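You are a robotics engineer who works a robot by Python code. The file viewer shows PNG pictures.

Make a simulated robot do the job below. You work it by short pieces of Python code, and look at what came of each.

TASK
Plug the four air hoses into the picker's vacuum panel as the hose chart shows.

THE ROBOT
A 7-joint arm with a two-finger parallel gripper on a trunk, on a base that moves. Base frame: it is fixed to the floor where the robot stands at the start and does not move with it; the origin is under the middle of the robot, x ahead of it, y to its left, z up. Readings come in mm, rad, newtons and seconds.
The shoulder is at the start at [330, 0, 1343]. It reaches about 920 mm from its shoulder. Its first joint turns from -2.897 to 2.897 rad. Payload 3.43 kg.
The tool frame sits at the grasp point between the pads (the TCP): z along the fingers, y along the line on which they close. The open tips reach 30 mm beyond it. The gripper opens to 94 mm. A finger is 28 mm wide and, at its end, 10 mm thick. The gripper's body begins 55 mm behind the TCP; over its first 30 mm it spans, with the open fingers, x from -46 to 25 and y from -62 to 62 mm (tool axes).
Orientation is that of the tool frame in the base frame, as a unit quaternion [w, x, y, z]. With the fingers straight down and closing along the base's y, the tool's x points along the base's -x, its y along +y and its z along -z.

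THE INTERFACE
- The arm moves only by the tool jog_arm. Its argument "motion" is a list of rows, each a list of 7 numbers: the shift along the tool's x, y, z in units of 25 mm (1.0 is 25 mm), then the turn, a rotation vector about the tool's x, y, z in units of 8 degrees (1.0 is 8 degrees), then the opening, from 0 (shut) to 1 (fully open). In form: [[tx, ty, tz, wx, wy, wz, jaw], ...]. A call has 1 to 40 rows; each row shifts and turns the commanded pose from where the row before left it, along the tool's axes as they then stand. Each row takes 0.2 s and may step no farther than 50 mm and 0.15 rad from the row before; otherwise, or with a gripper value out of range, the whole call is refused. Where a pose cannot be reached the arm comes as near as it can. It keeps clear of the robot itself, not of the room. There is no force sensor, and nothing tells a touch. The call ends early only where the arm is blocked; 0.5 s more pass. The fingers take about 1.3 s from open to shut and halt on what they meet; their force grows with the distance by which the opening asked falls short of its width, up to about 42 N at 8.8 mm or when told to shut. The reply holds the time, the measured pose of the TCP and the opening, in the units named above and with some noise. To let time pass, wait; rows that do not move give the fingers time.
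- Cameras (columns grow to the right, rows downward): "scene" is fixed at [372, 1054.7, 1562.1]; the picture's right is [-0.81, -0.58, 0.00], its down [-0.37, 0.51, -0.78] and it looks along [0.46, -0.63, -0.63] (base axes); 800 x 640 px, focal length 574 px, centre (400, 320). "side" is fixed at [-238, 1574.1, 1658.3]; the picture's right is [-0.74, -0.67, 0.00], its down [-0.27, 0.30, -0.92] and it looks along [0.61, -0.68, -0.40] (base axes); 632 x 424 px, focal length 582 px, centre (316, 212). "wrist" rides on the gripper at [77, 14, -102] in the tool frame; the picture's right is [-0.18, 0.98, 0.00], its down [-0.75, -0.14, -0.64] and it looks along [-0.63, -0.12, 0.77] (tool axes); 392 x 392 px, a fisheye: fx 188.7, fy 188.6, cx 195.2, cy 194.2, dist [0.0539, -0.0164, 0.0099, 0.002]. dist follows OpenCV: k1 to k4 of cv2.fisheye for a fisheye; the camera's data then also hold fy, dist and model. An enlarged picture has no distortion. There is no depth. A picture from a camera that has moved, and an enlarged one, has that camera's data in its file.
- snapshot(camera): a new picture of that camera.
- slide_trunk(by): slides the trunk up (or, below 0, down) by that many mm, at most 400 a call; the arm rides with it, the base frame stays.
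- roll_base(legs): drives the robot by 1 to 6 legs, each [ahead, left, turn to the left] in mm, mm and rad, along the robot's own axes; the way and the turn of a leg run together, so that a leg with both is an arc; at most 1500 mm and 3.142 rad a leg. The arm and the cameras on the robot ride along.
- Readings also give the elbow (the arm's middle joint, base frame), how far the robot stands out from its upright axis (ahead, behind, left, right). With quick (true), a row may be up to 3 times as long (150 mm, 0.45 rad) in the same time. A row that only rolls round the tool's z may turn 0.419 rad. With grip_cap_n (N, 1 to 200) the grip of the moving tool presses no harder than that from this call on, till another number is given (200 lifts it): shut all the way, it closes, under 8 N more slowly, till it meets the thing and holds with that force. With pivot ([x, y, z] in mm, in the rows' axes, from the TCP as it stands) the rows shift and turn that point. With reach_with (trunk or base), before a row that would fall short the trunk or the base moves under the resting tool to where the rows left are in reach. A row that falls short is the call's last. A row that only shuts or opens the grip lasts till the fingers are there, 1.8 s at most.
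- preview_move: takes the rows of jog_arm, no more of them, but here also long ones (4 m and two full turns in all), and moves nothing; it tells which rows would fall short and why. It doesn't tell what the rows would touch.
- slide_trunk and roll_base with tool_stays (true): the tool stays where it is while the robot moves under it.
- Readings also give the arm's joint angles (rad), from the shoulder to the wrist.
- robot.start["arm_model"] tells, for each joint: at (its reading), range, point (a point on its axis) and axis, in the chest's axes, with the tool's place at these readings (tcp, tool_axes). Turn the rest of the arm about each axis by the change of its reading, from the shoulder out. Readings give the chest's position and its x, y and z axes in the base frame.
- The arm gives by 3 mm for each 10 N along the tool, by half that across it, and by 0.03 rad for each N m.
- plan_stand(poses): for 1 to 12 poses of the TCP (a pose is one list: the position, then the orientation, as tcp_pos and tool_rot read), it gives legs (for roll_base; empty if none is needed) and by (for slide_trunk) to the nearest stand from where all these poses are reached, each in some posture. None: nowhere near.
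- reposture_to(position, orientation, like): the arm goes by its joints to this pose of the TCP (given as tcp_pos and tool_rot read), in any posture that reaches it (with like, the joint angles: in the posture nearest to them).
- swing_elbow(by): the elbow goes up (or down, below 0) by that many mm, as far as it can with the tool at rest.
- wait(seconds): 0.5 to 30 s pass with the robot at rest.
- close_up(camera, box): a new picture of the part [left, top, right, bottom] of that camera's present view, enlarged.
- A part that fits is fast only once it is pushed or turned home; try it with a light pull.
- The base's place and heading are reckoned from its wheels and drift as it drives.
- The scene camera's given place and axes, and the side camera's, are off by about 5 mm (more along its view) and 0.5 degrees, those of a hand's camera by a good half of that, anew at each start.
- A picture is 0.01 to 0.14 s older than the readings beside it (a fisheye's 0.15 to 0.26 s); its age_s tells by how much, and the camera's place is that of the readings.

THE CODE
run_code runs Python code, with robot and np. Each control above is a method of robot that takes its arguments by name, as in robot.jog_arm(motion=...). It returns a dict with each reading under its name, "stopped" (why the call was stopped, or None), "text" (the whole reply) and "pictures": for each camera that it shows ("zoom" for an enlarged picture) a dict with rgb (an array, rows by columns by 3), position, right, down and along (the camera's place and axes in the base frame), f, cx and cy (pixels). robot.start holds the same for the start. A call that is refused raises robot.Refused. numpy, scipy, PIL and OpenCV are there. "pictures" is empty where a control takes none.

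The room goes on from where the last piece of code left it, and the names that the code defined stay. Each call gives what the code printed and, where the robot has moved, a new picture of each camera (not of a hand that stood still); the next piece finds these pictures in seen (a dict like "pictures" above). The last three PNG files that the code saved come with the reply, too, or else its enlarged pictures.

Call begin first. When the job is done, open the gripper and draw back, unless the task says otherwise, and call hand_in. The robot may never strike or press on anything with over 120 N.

Request:
begin()

```text
The code runs in /workdir/runs/start0.
clock: 0.0
tcp_pos: [699.7, -176.4, 988.8]
tool_rot: [0.0, 0.0, 1.0, -0.001]
opening: 94.0
joint angles: [-0.572, 1.051, 1.543, 1.857, -1.075, -1.735, -1.234]
elbow: [620.9, 144.5, 1158.0]
trunk travel left (down, up): [-538.0, 72.0]
robot x, y, heading: [1.2, 1.1, -0.0]
stands out: [807.0, 450.0, 290.0, 290.0]
chest position: [330.3, -0.3, 1341.9]
chest axes: [[1.0, 0.0, -0.0002], [0.0, 1.0, 0.0], [0.0002, 0.0, 1.0]]
at 0 s; pictures: scene, wrist, side
```

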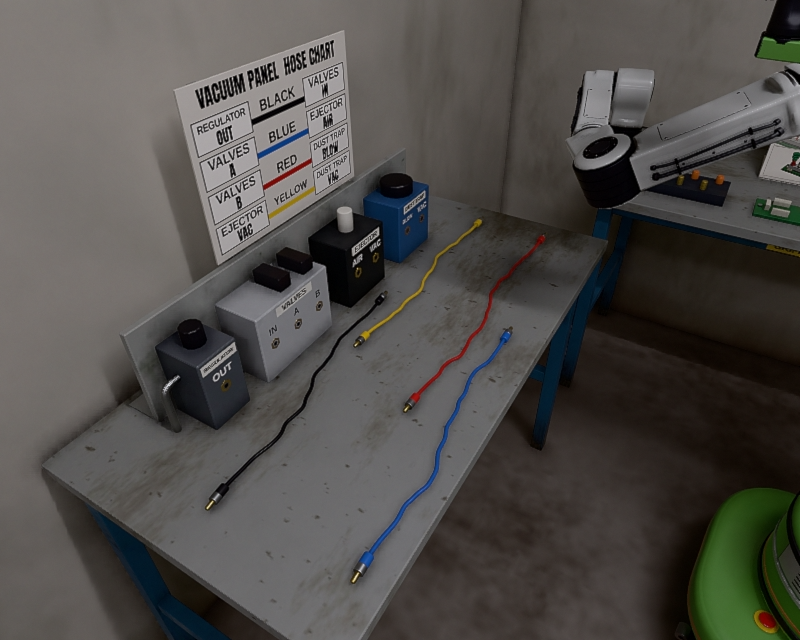

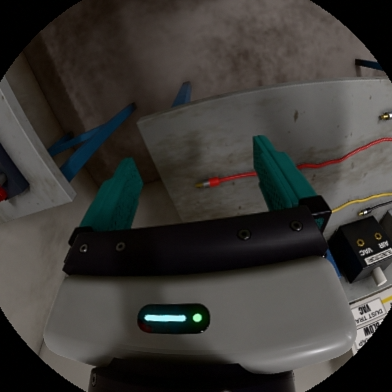

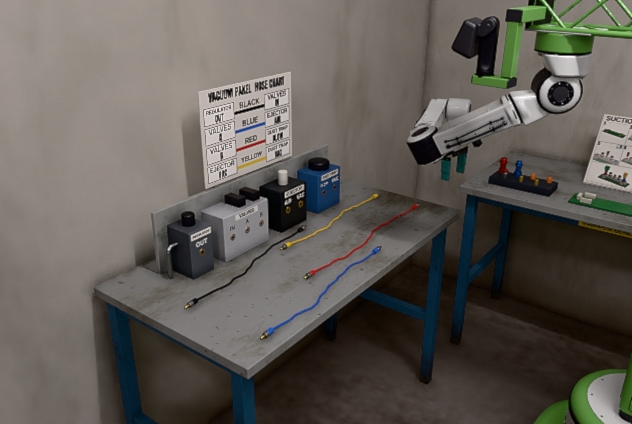

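```python
import json
print({k:(v if k not in('pictures',) else None) for k,v in robot.start.items()})
from PIL import Image
def sv(p,name):
    Image.fromarray(np.asarray(p['rgb']).astype('uint8')).save(name)
r=robot.close_up(camera='scene',box=[160,20,380,270]); sv(r['pictures']['zoom'],'a.png'); print({k:v for k,v in r['pictures']['zoom'].items() if k!='rgb'}, r['pictures']['zoom']['rgb'].shape)
r=robot.close_up(camera='scene',box=[140,240,350,440]); sv(r['pictures']['zoom'],'b.png')
r=robot.close_up(camera='scene',box=[290,160,450,320]); sv(r['pictures']['zoom'],'c.png')
for c,p in robot.start['pictures'].items(): print(c,{k:v for k,v in p.items() if k!='rgb'})
```

```text
{'stopped': None, 'text': 'clock: 0.0\ntcp_pos: [699.7, -176.4, 988.8]\ntool_rot: [0.0, 0.0, 1.0, -0.001]\nopening: 94.0\njoint angles: [-0.572, 1.051, 1.543, 1.857, -1.075, -1.735, -1.234]\nelbow: [620.9, 144.5, 1158.0]\ntrunk travel left (down, up): [-538.0, 72.0]\nrobot x, y, heading: [1.2, 1.1, -0.0]\nstands out: [807.0, 450.0, 290.0, 290.0]\nchest position: [330.3, -0.3, 1341.9]\nchest axes: [[1.0, 0.0, -0.0002], [0.0, 1.0, 0.0], [0.0002, 0.0, 1.0]]', 'clock': 0.0, 'tcp_pos': [699.7, -176.4, 988.8], 'tool_rot': [0.0, 0.0, 1.0, -0.001], 'opening': 94.0, 'joint angles': [-0.572, 1.051, 1.543, 1.857, -1.075, -1.735, -1.234], 'elbow': [620.9, 144.5, 1158.0], 'trunk travel left (down, up)': [-538.0, 72.0], 'robot x, y, heading': [1.2, 1.1, -0.0], 'stands out': [807.0, 450.0, 290.0, 290.0], 'chest position': [330.3, -0.3, 1341.9], 'chest axes': [[1.0, 0.0, -0.0002], [0.0, 1.0, 0.0], [0.0002, 0.0, 1.0]], 'pictures': None, 'arm_model': {'at': [-0.57264, 1.05069, 1.54305, 1.85633, -1.07425, -1.73486, -1.23482], 'range': [[-2.86234, 2.86234], [-1.15192, 2.16421], [-2.56563, 2.56563], [0.03491, 2.56563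], [-2.86234, 2.86234], [-2.00713, 2.00713], [-3.00197, 3.00197]], 'point': [[-0.3, 0.0, 100.3], [-0.3, 0.0, 0.3], [80.9, 52.3, -55.0], [291.1, 143.2, -183.1], [357.5, 53.2, -183.6], [369.2, -176.5, -147.1], [369.2, -176.4, -217.1]], 'axis': [[0.0002, 0.0, -1.0], [0.5418, -0.8405, 0.0001], [0.7294, 0.4702, -0.4969], [-0.4024, -0.2925, -0.8675], [0.3254, -0.9314, 0.1631], [-0.9441, -0.3298, -0.0001], [0.0, 0.0002, -1.0]], 'slides': [False, False, False, False, False, False, False], 'tcp': [369.2, -176.4, -352.1], 'tool_axes': [[-1.0, -0.0001, 0.0], [-0.0001, 1.0, 0.0002], [0.0, 0.0002, -1.0]]}}
{'position': array([ 372. , 1054.7, 1562.1]), 'right': array([-0.8113, -0.5846,  0.    ]), 'down': array([-0.3656,  0.5075, -0.7803]), 'along': array([ 0.4561, -0.633 , -0.6255]), 'f': 1470.6, 'cx': 732.8, 'cy': 768.0, 'age_s': 0.024} (640, 800, 3)
scene {'position': array([ 372. , 1054.7, 1562.1]), 'right': array([-0.8113, -0.5846,  0.    ]), 'down': array([-0.3656,  0.5075, -0.7803]), 'along': array([ 0.4561, -0.633 , -0.6255]), 'f': 574.5, 'cx': 400.0, 'cy': 320.0, 'age_s': 0.024}
wrist {'position': array([ 621.9, -162.9, 1090.9]), 'right': array([1.852e-01, 9.827e-01, 7.000e-04]), 'down': array([ 0.7536, -0.1425,  0.6417]), 'along': array([ 0.6306, -0.1184, -0.767 ]), 'f': 188.7, 'cx': 195.2, 'cy': 194.2, 'fy': 188.6, 'dist': array([ 0.0539, -0.0164,  0.0099,  0.002 ]), 'model': 'fisheye', 'age_s': 0.21}
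side {'position': array([-238. , 1574.1, 1658.3]), 'right': array([-0.743 , -0.6692,  0.    ]), 'down': array([-0.2668,  0.2963, -0.9171]), 'along': array([ 0.6138, -0.6814, -0.3987]), 'f': 582.5, 'cx': 316.0, 'cy': 212.0, 'age_s': 0.037}
at 0 s; pictures: a.png, b.png, c.png
```

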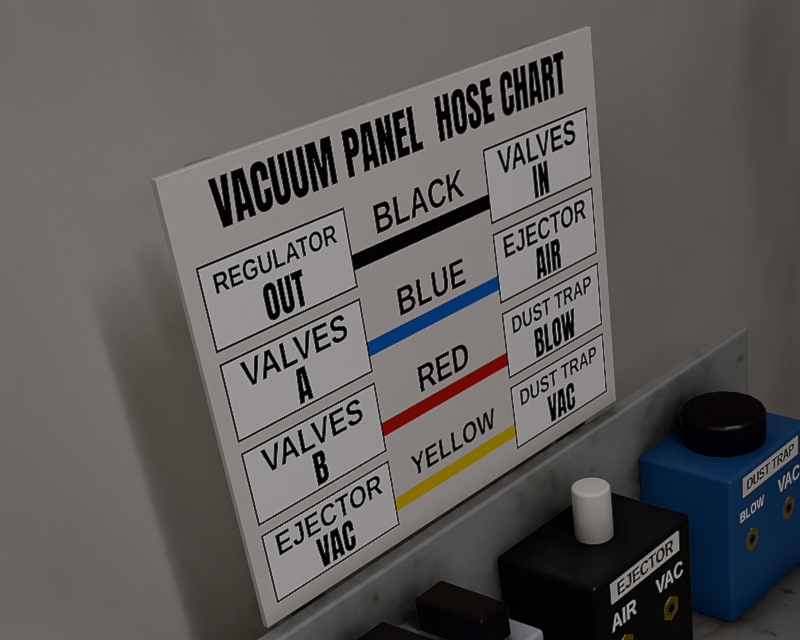

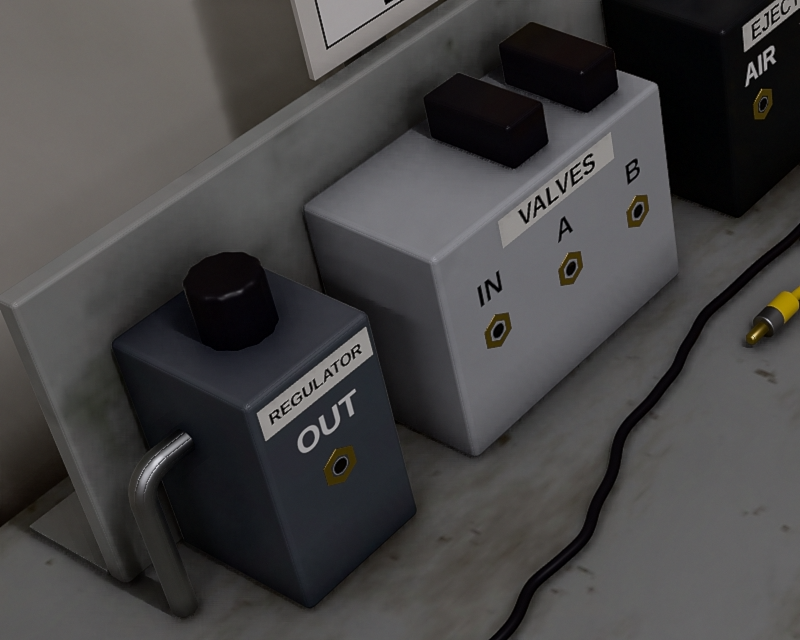

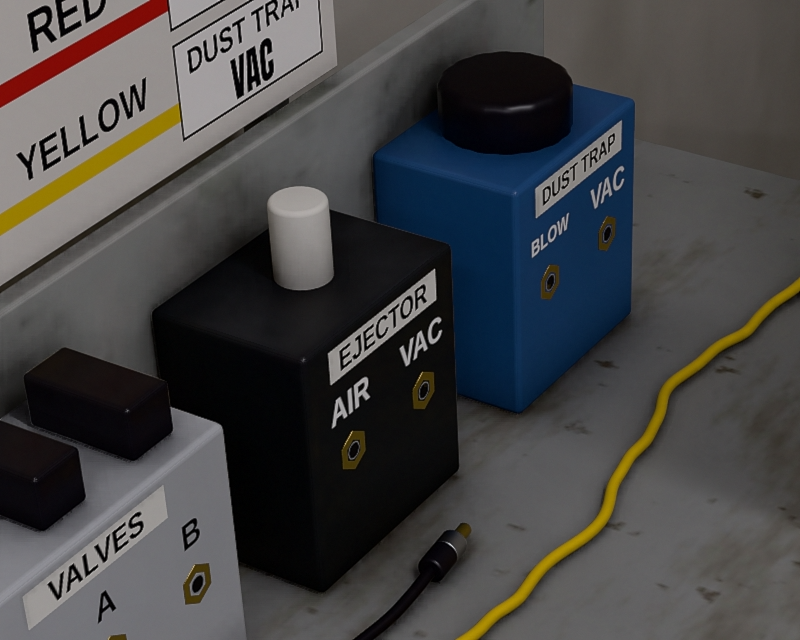

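```python
import cv2
from scipy.spatial.transform import Rotation as Rot
def cu(cam,box,name=None):
    r=robot.close_up(camera=cam,box=[int(b) for b in box]); p=r['pictures']['zoom']
    if name: sv(p,name)
    return p
def ray(p,u,v):
    if p.get('model')=='fisheye':
        K=np.array([[p['f'],0,p['cx']],[0,p['fy'],p['cy']],[0,0,1.]])
        x,y=cv2.fisheye.undistortPoints(np.array([[[u,v]]],float),K,np.array(p['dist'],float))[0,0]
    else:
        x=(u-p['cx'])/p['f']; y=(v-p['cy'])/p['f']
    d=np.array(p['right'])*x+np.array(p['down'])*y+np.array(p['along'])
    return np.array(p['position'],float), d/np.linalg.norm(d)
def proj(p,X):
    d=np.asarray(X,float)-p['position']
    c=np.array([d@p['right'],d@p['down'],d@p['along']])
    if p.get('model')=='fisheye':
        r=np.hypot(c[0],c[1]); th=np.arctan2(r,c[2]); k=p['dist']
        td=th*(1+k[0]*th**2+k[1]*th**4+k[2]*th**6+k[3]*th**8)
        return np.array([p['cx']+p['f']*td*c[0]/r,p['cy']+p['fy']*td*c[1]/r])
    return np.array([p['cx']+p['f']*c[0]/c[2],p['cy']+p['f']*c[1]/c[2]])
def tri(rays):
    A=np.zeros((3,3));b=np.zeros(3)
    for o,d in rays:
        M=np.eye(3)-np.outer(d,d);A+=M;b+=M@o
    X=np.linalg.solve(A,b)
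    return X,[round(float(np.linalg.norm(np.cross(X-o,d))),2) for o,d in rays]
def onplane(r,ax,val):
    o,d=r; return o+d*(val-o[ax])/d[ax]
np.set_printoptions(precision=2,suppress=True,linewidth=160)
S0=robot.start['pictures']
pa=cu('scene',[335,535,395,595],'a.png')
pb=cu('side',[160,170,350,290],'b.png')
pc=cu('scene',[330,270,430,430],'c.png')
for n,a,b in [('OUT',(226,385),(203,252)),('IN',(275,343),(233,237)),('A',(298,323),(247,230)),('B',(319,306),(260,223)),('AIR',(358,273),(288,209)),('VAC',(376,257),(299,205)),('blk1',(208,508),(186,308)),('blue1',(353,582),(262,339)),('red1',(404,412),(305,278)),('yel1',(356,346),(282,248)),('corner',(43,466),(95,288)),('c2',(606,240),(458,210))]:
    print(n,*tri([ray(S0['scene'],*a),ray(S0['side'],*b)]))
```

```text
OUT [1006.88  675.65  879.12] [3.58, 3.58]
IN [1015.33  554.36  881.32] [3.98, 3.98]
A [1023.79  488.2   879.53] [5.41, 5.41]
B [1020.1   434.2   887.16] [6.69, 6.69]
AIR [1018.96  311.48  897.16] [4.39, 4.39]
VAC [1040.54  230.03  882.71] [9.14, 9.14]
blk1 [895.04 825.12 808.57] [4.09, 4.09]
blue1 [646.48 785.17 809.07] [2.42, 2.42]
red1 [763.8  504.53 814.89] [3.41, 3.41]
yel1 [933.86 427.36 824.43] [3.92, 3.92]
corner [1183.38  927.07  797.53] [5.65, 5.65]
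c2 [ 678.68 -224.23  827.43] [9.92, 9.92]
at 0 s; pictures: a.png, b.png, c.png
```

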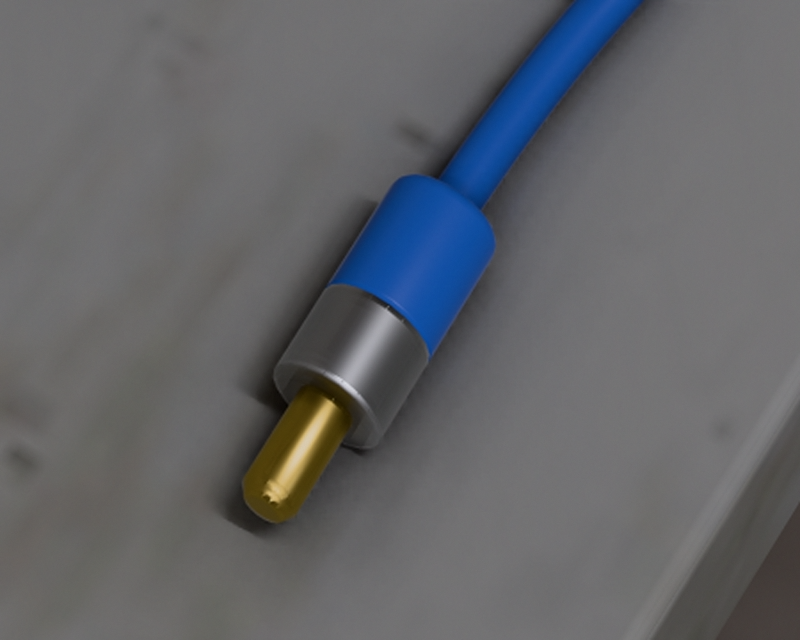

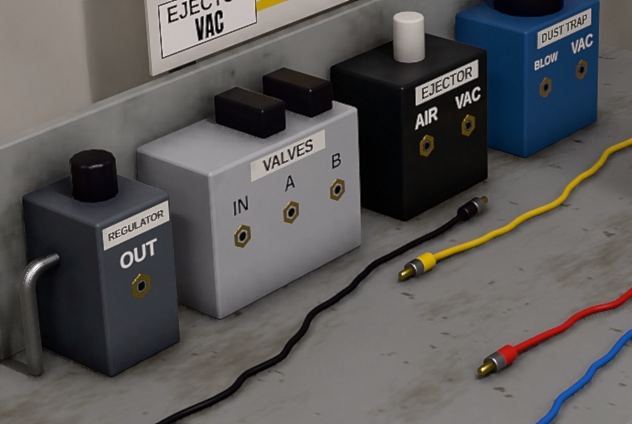

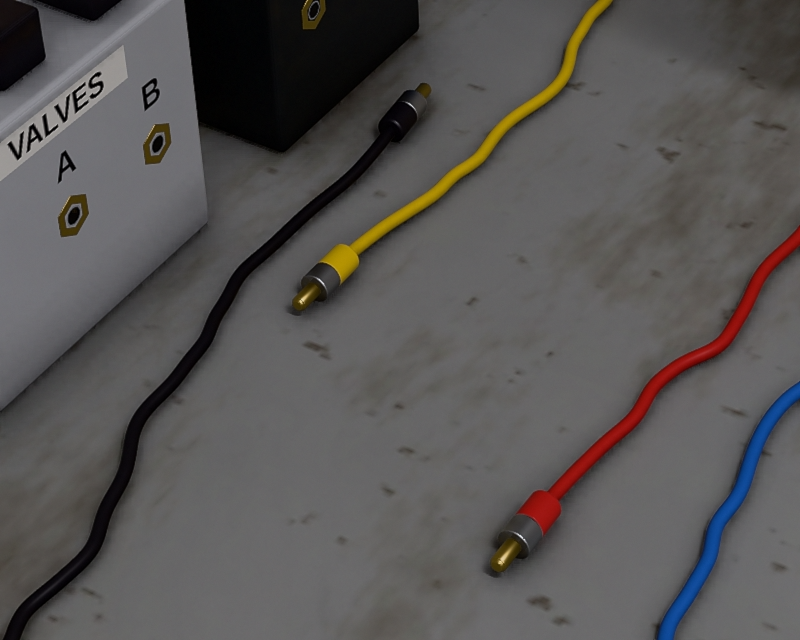

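```python
sc=S0['scene']
for n,a in [('blk1',(216,498)),('blk2',(381,298)),('yel1',(362,339)),('yel2',(478,222)),('red1',(411,403)),('red2',(541,239)),('blu1',(361,568)),('blu2',(507,335))]:
    print(n,onplane(ray(sc,*a),2,808))
for n,a in [('c1',(43,466)),('c2',(606,240)),('edge',(368,638)),('edge2',(290,638))]:
    print(n,onplane(ray(sc,*a),2,800))
for n,a in [('OUT',(226,385)),('IN',(275,343)),('A',(298,323)),('B',(319,306)),('AIR',(358,273)),('VAC',(376,257)),('BLOW',(408,231)),('TVAC',(422,218))]:
    print(n,onplane(ray(sc,*a),0,1015))
cu('side',[390,0,632,200],'a.png')
cu('wrist',[60,100,340,380],'b.png')
cu('side',[400,90,510,190],'c.png')
```

```text
blk1 [896.03 803.82 808.  ]
blk2 [1001.15  253.15  808.  ]
yel1 [948.22 386.   808.  ]
yel2 [ 997.33 -168.88  808.  ]
red1 [768.08 471.56 808.  ]
red2 [ 823.35 -185.88  808.  ]
blu1 [648.89 761.44 808.  ]
blu2 [716.96 203.98 808.  ]
c1 [1174.38  924.49  800.  ]
c2 [ 690.65 -291.98  800.  ]
edge [587.44 824.41 800.  ]
edge2 [666.83 881.62 800.  ]
OUT [1015.    666.71  867.18]
IN [1015.    549.56  878.78]
A [1015.    488.74  885.41]
B [1015.    429.96  889.04]
AIR [1015.    309.75  899.83]
VAC [1015.    248.98  907.15]
BLOW [1015.    131.75  915.03]
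TVAC [1015.     76.32  923.01]
at 0 s; pictures: a.png, b.png, c.png
```

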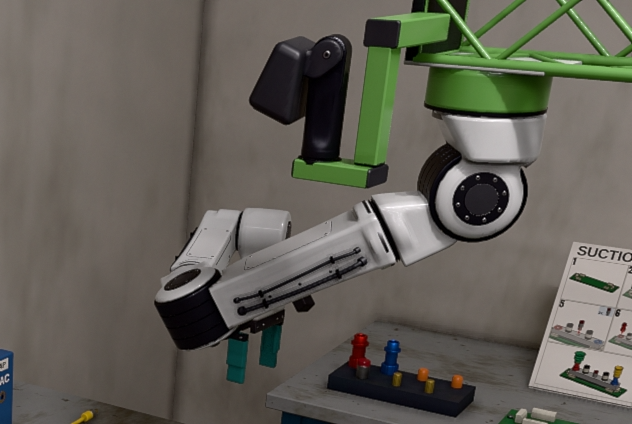

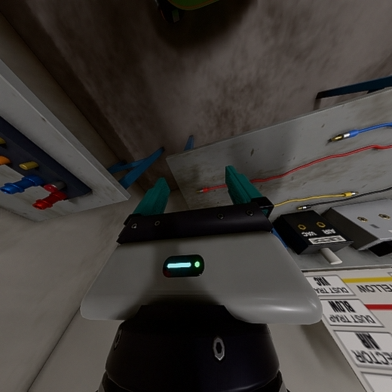

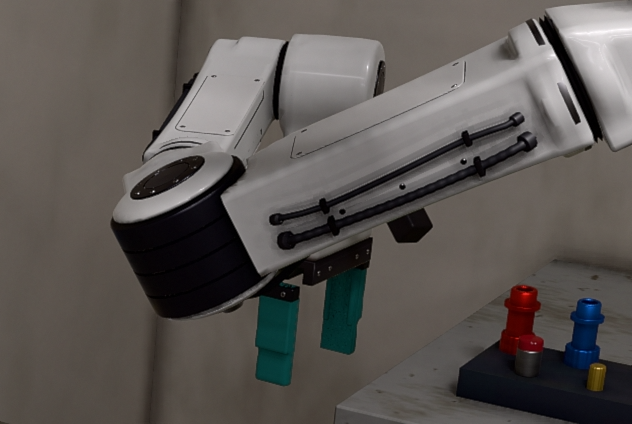

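```python
ST={k:v for k,v in robot.start.items()}
def upd(r):
    global ST
    if 'tcp_pos' in r: ST=r
    if r.get('stopped'): print('STOPPED:',r['stopped'])
    return r
def q2R(q): return Rot.from_quat([q[1],q[2],q[3],q[0]]).as_matrix()
def R2q(R):
    q=Rot.from_matrix(R).as_quat(); return [float(q[3]),float(q[0]),float(q[1]),float(q[2])]
def pose(r=None):
    r=r or ST
    return np.array(r['tcp_pos'],float),q2R(r['tool_rot'])
def Rtool(yaw,tilt):
    # yaw (deg): heading of the tool's -x ("forward"); tilt (deg): fingers lean forward
    y=np.radians(yaw);t=np.radians(tilt)
    f=np.array([np.cos(y),np.sin(y),0]);u=np.array([0,0,1.])
    z=f*np.sin(t)-u*np.cos(t); x=-f*np.cos(t)-u*np.sin(t)
    return np.column_stack([x,np.cross(z,x),z])
def rows_between(p0,R0,p1,R1,jaw,step=30,astep=0.1):
    rv=Rot.from_matrix(R0.T@R1).as_rotvec()
    n=int(max(1,np.ceil(np.linalg.norm(p1-p0)/step),np.ceil(np.linalg.norm(rv)/astep)))
    rows=[];R=R0.copy();dR=Rot.from_rotvec(rv/n).as_matrix()
    for i in range(n):
        rows.append([*map(float,R.T@((p1-p0)/n)/25),*map(float,np.degrees(rv/n)/8),float(jaw)]);R=R@dR
    return rows
def show(r=None):
    r=r or ST
    for k in ['clock','tcp_pos','tool_rot','opening','joint angles','elbow','trunk travel left (down, up)','robot x, y, heading','chest position']: print(k,r.get(k),end='; ')
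    print()
r=upd(robot.roll_base(legs=[[60,430,0.0]])); print(r['text'])
r=upd(robot.roll_base(legs=[[0,0,0.09]])); print(r['text'])
```

```text
clock: 2.8
tcp_pos: [759.4, 252.1, 989.1]
tool_rot: [0.0, 0.0, 1.0, -0.001]
opening: 94.0
joint angles: [-0.572, 1.051, 1.543, 1.857, -1.075, -1.735, -1.234]
elbow: [682.5, 570.6, 1159.4]
trunk travel left (down, up): [-538.0, 72.0]
robot x, y, heading: [62.0, 427.7, 0.003]
stands out: [807.0, 450.0, 304.0, 310.0]
chest position: [390.3, 427.5, 1342.0]
chest axes: [[1.0, 0.0007, -0.0002], [-0.0007, 1.0, 0.0003], [0.0002, -0.0003, 1.0]]
clock: 3.8
tcp_pos: [771.9, 317.2, 989.7]
tool_rot: [0.0, -0.046, 0.999, 0.0]
opening: 94.0
joint angles: [-0.572, 1.051, 1.543, 1.857, -1.075, -1.735, -1.234]
elbow: [662.6, 627.0, 1157.0]
trunk travel left (down, up): [-538.0, 72.0]
robot x, y, heading: [58.3, 425.5, 0.094]
stands out: [807.0, 450.0, 317.0, 323.0]
chest position: [387.6, 458.7, 1342.9]
chest axes: [[0.9958, 0.0921, -0.0002], [-0.0921, 0.9958, -0.0001], [0.0002, 0.0001, 1.0]]
at 4 s; pictures: scene, wrist, side
```

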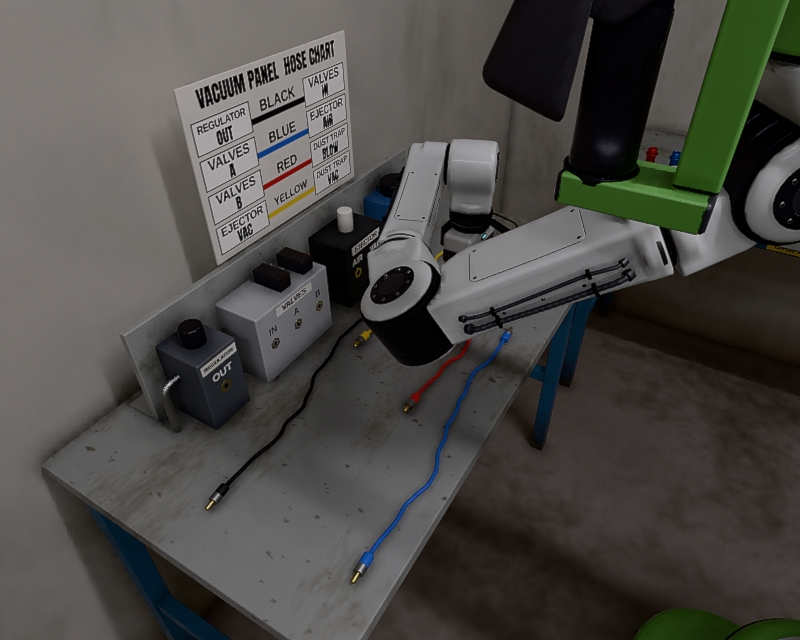

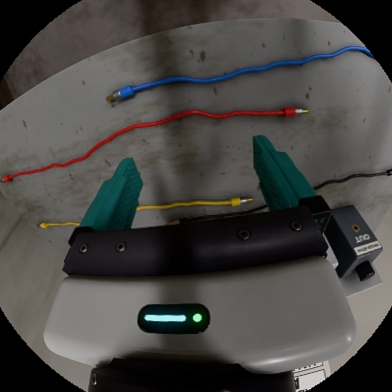

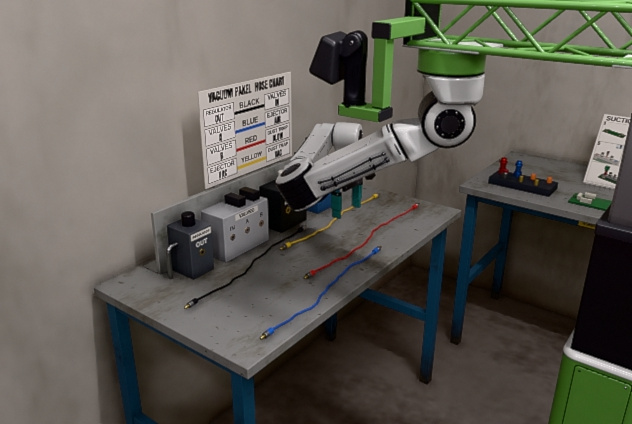

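```python
AM=robot.start['arm_model']
from scipy.optimize import least_squares
LO=np.array(AM['range'])[:,0];HI=np.array(AM['range'])[:,1]
def fk(q,chest=None):
    R=np.eye(3);t=np.zeros(3);pts=[]
    for i in range(7):
        a=np.array(AM['axis'][i]);a=a/np.linalg.norm(a);p=np.array(AM['point'][i])
        pts.append(R@p+t)
        Ri=Rot.from_rotvec(a*(q[i]-AM['at'][i])).as_matrix()
        t=R@(p-Ri@p)+t;R=R@Ri
    P=R@np.array(AM['tcp'])+t; Rt=R@np.array(AM['tool_axes']).T
    cp,C=chest or (np.array(ST['chest position']),np.array(ST['chest axes']).T)
    return C@P+cp,C@Rt,[C@x+cp for x in pts]
def ik(p,R,q0,chest=None,w=0.5):
    def f(q):
        P,Rt,_=fk(q,chest)
        return np.r_[P-p,300*Rot.from_matrix(Rt.T@R).as_rotvec(),w*(q-q0)]
    s=least_squares(f,np.clip(q0,LO+.06,HI-.06),bounds=(LO+.05,HI-.05))
    return s.x,np.linalg.norm(s.fun[:6])
q=np.array(ST['joint angles']);P,Rt,pts=fk(q);print(P,R2q(Rt),pts)
qm=q*np.array([-1,1,-1,1,-1,1,-1]);P,Rt,pts=fk(qm);print(P,R2q(Rt),pts)
for name,p,R in [('OUT',[975,670,900],Rtool(5,25)),('A',[990,490,900],Rtool(5,25)),('AIR',[1005,310,900],Rtool(5,25)),('TVAC',[1030,50,900],Rtool(5,25)),('blk1',[896,795,830],Rtool(100,25)),('blk2',[1000,260,830],Rtool(-85,25)),('red1',[768,465,830],Rtool(95,25)),('blu1',[650,755,830],Rtool(95,25)),('blu2',[717,210,830],Rtool(-85,25))]:
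  for dz in (0,-120):
    ch=(np.array(ST['chest position'])+[0,0,dz],np.array(ST['chest axes']).T)
    for q0 in (q,qm):
        s,e=ik(np.array(p,float),R,q0,ch);print(name,dz,s,round(e,1),fk(s,ch)[2][3])
```

```text
[771.14 316.69 990.97] [-0.0002308934984296315, -0.045078320660245905, 0.9989834258634088, -8.090025745864564e-05] [array([ 387.32,  458.68, 1443.2 ]), array([ 387.3 ,  458.67, 1343.2 ]), array([ 463.38,  518.19, 1287.91]), array([ 664.41,  627.95, 1159.83]), array([ 738.72,  544.35, 1159.37]), array([ 771.24,  316.67, 1195.97]), array([ 771.2 ,  316.74, 1125.97])]
[864.16 637.44 990.9 ] [-0.00023904069832485764, -0.047065648168702026, 0.9988917694610837, 2.2910905063010352e-05] [array([ 387.32,  458.68, 1443.2 ]), array([ 387.31,  458.69, 1343.2 ]), array([ 472.99,  414.07, 1287.92]), array([ 690.69,  343.05, 1159.77]), array([ 748.45,  438.84, 1159.37]), array([ 864.3 ,  637.53, 1195.9 ]), array([ 864.22,  637.46, 1125.9 ])]
OUT 0 [-0.99  1.07  1.54  1.15 -1.   -0.97 -0.24] 0.0 [ 574.04  728.4  1165.88]
OUT 0 [ 0.44  0.99 -1.7   1.47  0.58 -1.23  1.23] 0.0 [ 688.9   390.11 1134.88]
OUT -120 [-1.03  1.19  1.43  1.36 -1.04 -1.21 -0.3 ] 0.0 [ 570.88  755.25 1091.26]
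OUT -120 [ 0.47  1.12 -1.58  1.69  0.72 -1.46  1.23] 0.0 [ 712.12  370.39 1062.7 ]
A 0 [-0.71  1.08  1.59  1.29 -0.82 -1.08 -0.71] 0.0 [ 641.57  668.6  1169.02]
A 0 [ 0.85  0.99 -1.75  1.58  0.62 -1.15  0.94] 0.0 [ 635.16  276.56 1132.35]
A -120 [-0.75  1.21  1.47  1.48 -0.92 -1.3  -0.73] 0.0 [ 647.97  693.34 1096.51]
A -120 [ 0.87  1.11 -1.6   1.8   0.76 -1.38  0.95] 0.0 [ 650.43  254.12 1055.93]
AIR 0 [-0.28  1.09  1.51  1.12 -0.76 -1.15 -0.96] 0.0 [ 708.9   544.42 1175.  ]
AIR 0 [ 1.08  1.04 -1.71  1.45  0.82 -1.01  0.54] 0.0 [ 593.36  215.73 1149.36]
AIR -120 [-0.33  1.24  1.43  1.32 -0.85 -1.37 -0.98] 0.0 [ 723.61  570.18 1106.86]
AIR -120 [ 1.11  1.13 -1.55  1.66  0.91 -1.26  0.56] 0.0 [ 594.83  190.91 1067.34]
TVAC 0 [ 0.84  1.2  -1.5   0.4   1.56 -0.84 -0.51] 20.8 [ 667.18  250.3  1211.63]
TVAC 0 [ 0.84  1.2  -1.51  0.4   1.57 -0.84 -0.51] 20.8 [ 667.18  250.2  1211.79]
TVAC -120 [ 0.63  1.27  0.12  0.28  0.16 -1.21 -0.71] 0.1 [ 699.04  268.04 1148.77]
TVAC -120 [ 0.98  1.28 -1.31  0.71  1.32 -1.1  -0.32] 0.0 [ 642.78  204.79 1126.61]
blk1 0 [-0.83  1.04  1.47  0.75 -0.67 -1.3  -1.74] 0.0 [ 611.28  693.66 1159.68]
blk1 0 [ 0.18  0.95 -1.54  1.15  1.28 -1.01 -0.74] 0.0 [ 690.86  469.49 1126.87]
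blk1 -120 [-0.97  1.16  1.42  1.1  -0.71 -1.59 -1.77] 0.0 [ 585.75  739.5  1078.92]
blk1 -120 [ 0.3   1.06 -1.49  1.47  1.27 -1.21 -0.55] 0.0 [ 712.86  429.6  1043.68]
blk2 0 [ 0.04  0.98  1.1   0.28 -1.45 -1.03  1.49] 0.0 [ 705.92  440.24 1150.31]
blk2 0 [ 0.63  1.01 -1.64  0.78  0.76 -1.28  1.99] 0.0 [ 674.95  331.54 1142.81]
blk2 -120 [-0.2   1.06  1.23  0.81 -1.37 -1.23  1.11] 0.0 [ 713.82  519.5  1053.63]
blk2 -120 [ 0.8   1.08 -1.51  1.19  0.69 -1.62  1.99] 0.0 [ 660.17  273.1  1049.52]
red1 0 [-0.84  0.72  1.66  1.65 -0.41 -1.9  -2.36] 0.0 [ 561.12  631.22 1061.99]
red1 0 [ 1.28  1.1  -2.15  1.93  1.21 -0.94 -0.8 ] 0.0 [ 537.15  173.52 1155.36]
red1 -120 [-0.75  1.09  1.72  1.84 -0.87 -1.96 -2.65] 0.0 [ 633.7   676.94 1047.95]
red1 -120 [ 1.37  1.1  -1.9   2.19  1.29 -1.26 -0.72] 0.0 [ 513.73  156.98 1044.18]
blu1 0 [-1.66  1.04  2.    1.79 -0.52 -1.49 -1.97] 0.0 [ 365.31  770.93 1140.54]
blu1 0 [ 0.57  1.   -2.29  2.02  0.6  -0.88  0.27] 0.0 [ 666.15  344.72 1123.39]
blu1 -120 [-1.71  1.11  1.79  2.04 -0.65 -1.75 -1.9 ] 0.0 [ 348.3   787.1  1050.95]
blu1 -120 [ 0.62  1.08 -2.08  2.31  0.76 -1.15  0.28] 0.0 [ 679.26  327.41 1031.91]
blu2 0 [-0.49  1.02  2.02  1.66 -1.05 -0.82  0.23] 0.0 [ 662.7   601.23 1136.08]
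blu2 0 [ 1.73  0.89 -2.2   1.92  0.33 -1.58  2.13] 0.0 [ 399.    182.28 1093.17]
blu2 -120 [-0.55  1.09  1.81  1.92 -1.1  -1.1   0.15] 0.0 [ 670.19  623.6  1044.77]
blu2 -120 [ 1.76  0.91 -1.99  2.2   0.43 -1.88  2.04] 0.0 [394.07 172.32 984.44]
at 4 s; pictures: none, as the robot has not moved
```

```python
p=np.array([800,520,1030.]);R=Rtool(5,25)
s,e=ik(p,R,qm);print(s,e,fk(s)[2][3])
try:
    r=upd(robot.reposture_to(position=p.tolist(),orientation=R2q(R),like=s.tolist()));print(r['text'])
except robot.Refused as ex: print(ex)
```

```text
[ 1.12  1.04 -1.91  2.43  0.56 -1.65  1.28] 0.001731215810653353 [ 578.87  207.02 1145.64]
clock: 11.8
tcp_pos: [799.5, 519.2, 1030.3]
tool_rot: [0.215, -0.043, 0.976, 0.009]
opening: 94.0
joint angles: [1.126, 0.995, -1.883, 2.429, 0.543, -1.695, 1.244]
elbow: [572.6, 212.3, 1129.6]
trunk travel left (down, up): [-538.0, 72.0]
robot x, y, heading: [58.3, 425.5, 0.093]
stands out: [771.0, 450.0, 317.0, 338.0]
chest position: [387.6, 458.2, 1343.4]
chest axes: [[0.9958, 0.0912, -0.0002], [-0.0912, 0.9958, 0.0], [0.0002, 0.0, 1.0]]
at 12 s; pictures: scene, wrist, side
```

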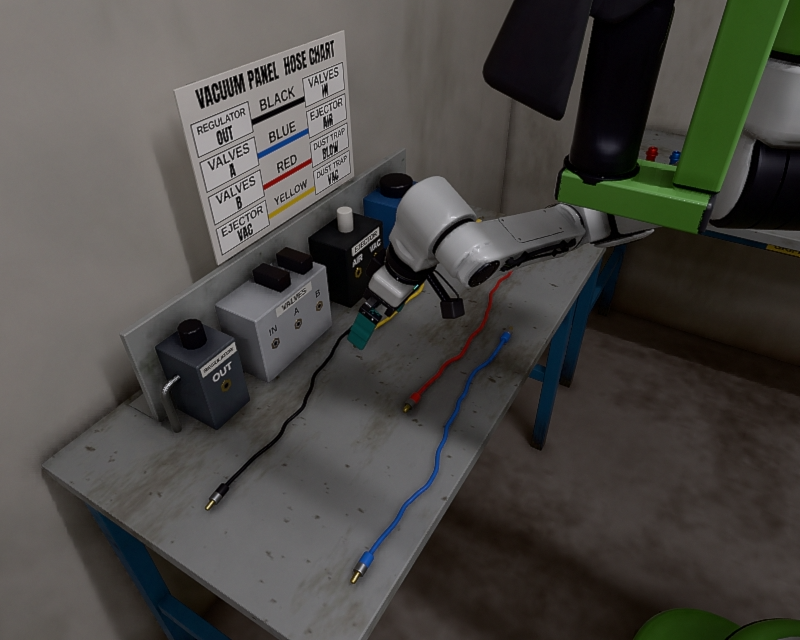

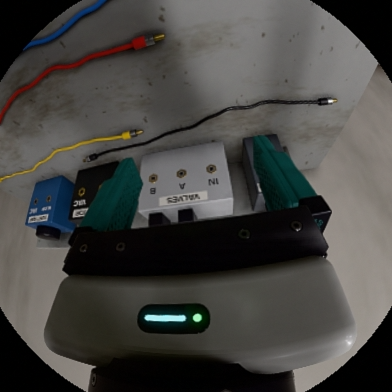

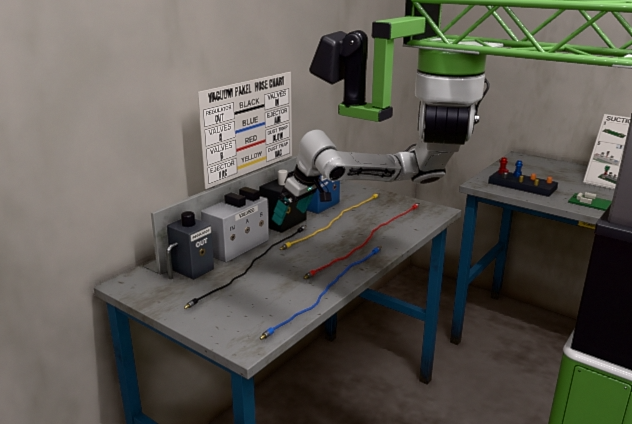

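```python
JAW=1.0
def jog(rows,**kw):
    r=None
    for i in range(0,len(rows),40):
        r=upd(robot.jog_arm(motion=rows[i:i+40],**kw))
        if r.get('stopped'): break
    return r
def goto(p,R=None,jaw=None,step=30,astep=0.1,**kw):
    global JAW
    if jaw is not None: JAW=jaw
    p0,R0=pose()
    if R is None: R=R0
    p=np.array(p,float)
    r=jog(rows_between(p0,R0,p,R,JAW,step,astep),**kw)
    p1,R1=pose()
    print('goto',p,'err',p1-p,'rot err deg',np.degrees(Rot.from_matrix(R1@R.T).as_rotvec()),'open',ST['opening'])
    return r
def snap(cam):
    r=robot.snapshot(camera=cam); return r['pictures'][cam]
def zoom_at(cam,X,half,base=None,name=None):
    base=base or snap(cam)
    u,v=proj(base,X);H,W=base['rgb'].shape[:2]
    hx=half*W/H
    box=[u-hx,v-half,u+hx,v+half]
    box=[max(0,round(box[0])),max(0,round(box[1])),min(W,round(box[2])),min(H,round(box[3]))]
    return cu(cam,box,name)
def mosaic(ims,name,cols=3,size=None):
    ims=[np.asarray(i['rgb'] if isinstance(i,dict) else i).astype('uint8') for i in ims]
    if size: ims=[cv2.resize(i,(int(size*i.shape[1]/i.shape[0]),size),interpolation=cv2.INTER_CUBIC) for i in ims]
    h=max(i.shape[0] for i in ims);w=max(i.shape[1] for i in ims)
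    rows=(len(ims)+cols-1)//cols
    M=np.zeros((rows*h,min(cols,len(ims))*w,3),'uint8')
    for k,i in enumerate(ims): M[k//cols*h:k//cols*h+i.shape[0],k%cols*w:k%cols*w+i.shape[1]]=i
    Image.fromarray(M).save(name)
r=goto([920,490,930],Rtool(5,25));print(r.keys(), r['pictures'].keys())
PORT={'OUT':[1007,672,880],'IN':[1018,552,880],'A':[1023,490,880],'B':[1029,430,880],'AIR':[1040,300,880],'VAC':[1045,235,880],'BLOW':[1056,105,880],'TVAC':[1061,45,880]}
b=snap('wrist')
zs=[zoom_at('wrist',PORT[n],25,b) for n in ('IN','A','B')]
for z in zs: print({k:v for k,v in z.items() if k!='rgb'})
mosaic(zs,'a.png');show()
```

```text
goto [920. 490. 930.] err [ 0.8  0.6 -0.4] rot err deg [ 0.17 -0.09  0.09] open 94.0
dict_keys(['stopped', 'text', 'clock', 'tcp_pos', 'tool_rot', 'opening', 'joint angles', 'elbow', "joints allow a turn about the tool's z of", 'trunk travel left (down, up)', 'robot x, y, heading', 'stands out', 'chest position', 'chest axes', 'pictures']) dict_keys([])
{'position': array([808.2, 492.1, 991.5]), 'right': array([0.08, 0.99, 0.08]), 'down': array([ 0.42, -0.11,  0.9 ]), 'along': array([ 0.9 , -0.04, -0.43]), 'f': 1350.4, 'cx': -200.6, 'cy': 304.4, 'age_s': 0.19}
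{'position': array([808.2, 492.1, 991.5]), 'right': array([0.08, 0.99, 0.08]), 'down': array([ 0.42, -0.11,  0.9 ]), 'along': array([ 0.9 , -0.04, -0.43]), 'f': 1458.8, 'cx': 158.2, 'cy': 252.6, 'age_s': 0.19}
{'position': array([808.2, 492.1, 991.5]), 'right': array([0.08, 0.99, 0.08]), 'down': array([ 0.42, -0.11,  0.9 ]), 'along': array([ 0.9 , -0.04, -0.43]), 'f': 1404.1, 'cx': 504.7, 'cy': 197.7, 'age_s': 0.19}
clock 13.5; tcp_pos [920.8, 490.6, 929.6]; tool_rot [0.217, -0.043, 0.975, 0.011]; opening 94.0; joint angles [1.023, 0.967, -1.841, 1.902, 0.546, -1.307, 1.03]; elbow [595.1, 237.8, 1121.5]; trunk travel left (down, up) [-538.0, 72.0]; robot x, y, heading [58.3, 425.5, 0.093]; chest position [387.4, 457.1, 1341.9];
at 13 s; pictures: scene, wrist, side, a.png
```

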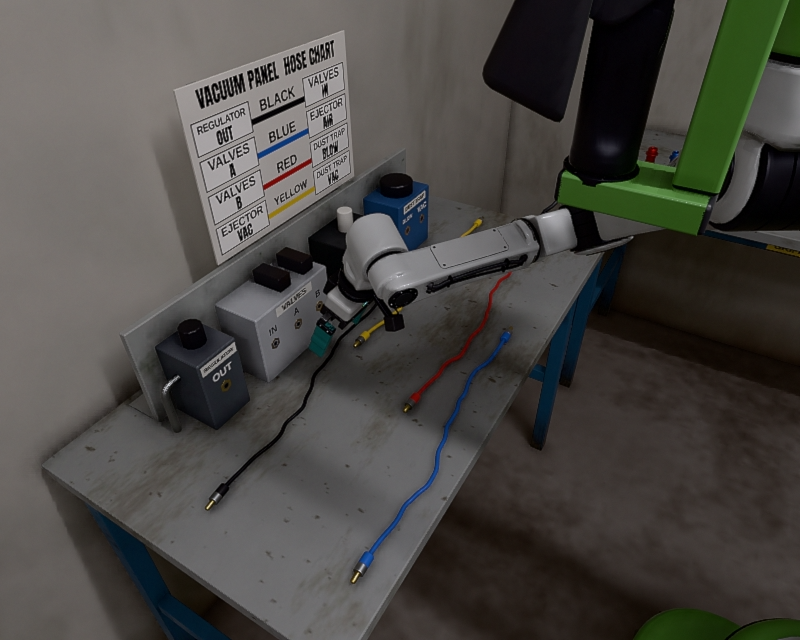

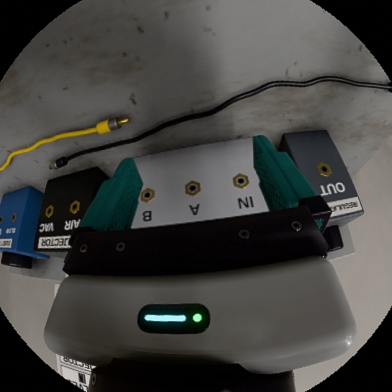

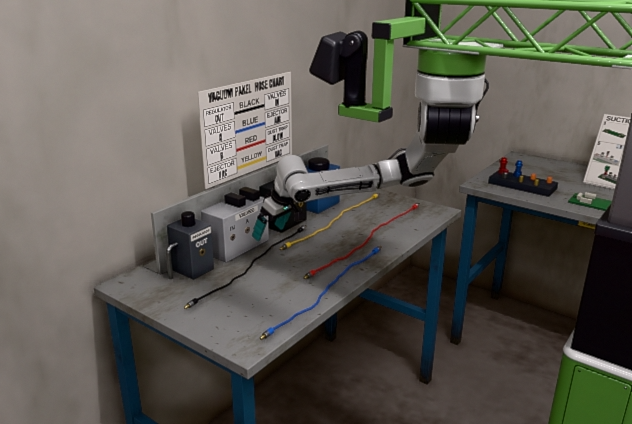

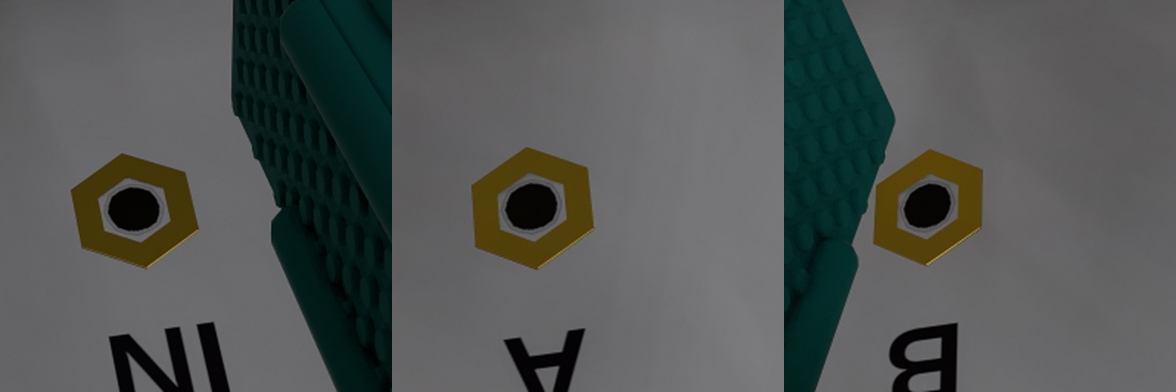

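```python
NRM=np.array([np.cos(np.radians(5.3)),np.sin(np.radians(5.3)),0]);TAN=np.array([-NRM[1],NRM[0],0]);UP=np.array([0,0,1.])
def goldmask(rgb):
    hsv=cv2.cvtColor(cv2.GaussianBlur(np.asarray(rgb).astype('uint8'),(3,3),0),cv2.COLOR_RGB2HSV)
    return ((hsv[...,0]>=14)&(hsv[...,0]<=32)&(hsv[...,1]>110)&(hsv[...,2]>28)).astype('uint8')
def find_hex(p,X,dbg=None):
    m=cv2.morphologyEx(goldmask(p['rgb']),cv2.MORPH_CLOSE,np.ones((3,3)))
    cs,_=cv2.findContours(m,cv2.RETR_EXTERNAL,cv2.CHAIN_APPROX_NONE)
    best=None;X=np.array(X,float);H,W=m.shape
    for c in cs:
        if len(c)<25: continue
        h=cv2.convexHull(c)[:,0,:].astype(float)
        if h[:,0].min()<1 or h[:,1].min()<1 or h[:,0].max()>W-2 or h[:,1].max()>H-2: continue
        P=[]
        for u,v in h:
            o,d=ray(p,u+.5,v+.5);Y=o+d*((X-o)@NRM)/(d@NRM);P.append([(Y-X)@TAN,(Y-X)[2]])
        P=np.array(P,np.float32);M=cv2.moments(P)
        if M['m00']<100 or M['m00']>700: continue
        cc=np.array([M['m10'],M['m01']])/M['m00']
        ar=cv2.contourArea(c)/cv2.contourArea(cv2.convexHull(c))
        ecc=np.linalg.eigvalsh([[M['mu20'],M['mu11']],[M['mu11'],M['mu02']]]);ecc=np.sqrt(ecc[1]/ecc[0])
        if np.linalg.norm(cc)<28 and (best is None or np.linalg.norm(cc)<best['d']):
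            Y=X+TAN*cc[0]+UP*cc[1]
            best=dict(d=np.linalg.norm(cc),Y=Y,uv=proj(p,Y),area=M['m00'],sol=ar,ecc=ecc)
    return best
def camR(p):
    R=np.column_stack([p['right'],p['down'],p['along']]);U,_,Vt=np.linalg.svd(R);return U@Vt
OBS=[]
def observe(names,tag=0,cam='wrist',half=25,verbose=True):
    b=snap(cam);ims=[]
    for n in names:
        u,v=proj(b,PORT[n]);H,W=b['rgb'].shape[:2]
        if not(30<u<W-30 and 30<v<H-30): continue
        if cam=='wrist' and v>222: continue
        z=zoom_at(cam,PORT[n],half,b);h=find_hex(z,PORT[n]);ims.append(z)
        if h and h['sol']>0.95 and h['ecc']<1.12:
            dc=np.array([(h['uv'][0]-z['cx'])/z['f'],(h['uv'][1]-z['cy'])/z['f'],1]);dc/=np.linalg.norm(dc)
            OBS.append(dict(n=n,cam=cam,tag=tag,o=np.array(z['position']),R=camR(z),dc=dc,area=h['area'],t=ST['clock']))
            if verbose: print('  ',n,h['Y'],round(h['area']),round(h['sol'],3),round(h['ecc'],3))
        elif verbose: print('  ',n,'rejected',h and (round(h['area']),round(h['sol'],3),round(h['ecc'],3)))
    return ims
ALL=list(PORT)
ims=observe(ALL)
for p,yaw,t in [([930,610,930],5,25),([930,680,920],-20,35),([930,560,970],30,10),([950,420,900],5,40),([950,330,930],5,25),([950,260,930],-20,25)]:
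    goto(p,Rtool(yaw,t));robot.wait(seconds=0.5);ims+=observe(ALL)
mosaic(ims,'a.png',7,160);show()
```

```text
OUT [1007.86  662.73  880.33] 349 0.982 1.005
   IN [1018.83  543.08  880.4 ] 341 0.986 1.004
   A [1023.85  480.78  880.61] 341 0.986 1.002
   B [1030.06  418.59  880.42] 344 0.988 1.003
   AIR [1041.01  289.15  881.01] 376 0.981 1.026
   VAC [1045.9   225.28  881.36] 375 0.977 1.039
goto [930. 610. 930.] err [ 0.  -0.9  2.2] rot err deg [ 0.13  0.02 -0.27] open 94.0
   OUT [1007.32  668.58  878.11] 346 0.981 1.035
   IN [1018.31  548.65  878.06] 346 0.986 1.005
   A rejected None
   B [1029.63  423.24  877.95] 348 0.98 1.017
goto [930. 680. 920.] err [-1.4  2.3 -0.9] rot err deg [-0.14 -0.19  0.4 ] open 94.0
   OUT [1006.68  675.4   878.05] 349 0.99 1.005
   IN [1017.62  556.11  878.02] 339 0.983 1.008
   A rejected None
   B rejected None
   AIR [1039.63  304.01  878.51] 432 0.962 1.117
   VAC [1044.4   241.45  878.96] 414 0.952 1.107
goto [930. 560. 970.] err [ 1.1 -2.2 -2.5] rot err deg [-0.05  0.13 -0.56] open 94.0
   OUT [1007.59  665.64  883.09] 354 0.982 1.009
   IN [1018.56  546.01  883.12] 346 0.984 1.011
   A rejected (184, 0.618, np.float64(1.784))
   B [1029.76  421.81  883.39] 345 0.981 1.005
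goto [950. 420. 900.] err [1.3 0.5 1.5] rot err deg [-0.22 -0.03  0.29] open 94.0
   IN rejected (309, 0.986, np.float64(1.162))
   A rejected (299, 0.566, np.float64(1.223))
   B [1030.15  417.65  875.61] 349 0.988 1.001
   AIR rejected (190, 0.679, np.float64(1.84))
   VAC [1046.22  221.82  876.48] 376 0.986 1.017
goto [950. 330. 930.] err [ 0.   0.  -0.9] rot err deg [ 0.03 -0.09  0.17] open 94.0
   IN [1019.    541.24  879.29] 337 0.979 1.013
   A [1024.1   478.1   879.48] 342 0.982 1.006
   B rejected None
   AIR [1041.41  284.83  879.32] 368 0.986 1.008
   VAC rejected None
   BLOW [1057.4    89.94  880.02] 330 0.976 1.008
   TVAC [1062.79   25.69  880.16] 322 0.972 1.01
goto [950. 260. 930.] err [-0.6  1.7  0.4] rot err deg [ 0.23  0.44 -0.38] open 94.0
   AIR rejected (312, 0.613, np.float64(1.231))
   VAC [1046.35  220.48  880.23] 371 0.985 1.006
   BLOW [1057.26   91.39  880.89] 307 0.98 1.115
   TVAC rejected None
clock 25.4; tcp_pos [949.4, 261.7, 930.4]; tool_rot [0.209, 0.173, 0.962, -0.037]; opening 94.0; joint angles [1.258, 0.983, -1.705, 1.679, 0.616, -1.267, 0.988]; elbow [539.6, 189.1, 1135.3]; trunk travel left (down, up) [-538.0, 72.0]; robot x, y, heading [58.3, 425.5, 0.093]; chest position [388.4, 458.4, 1343.1];
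at 26 s; pictures: scene, wrist, side, a.png
```

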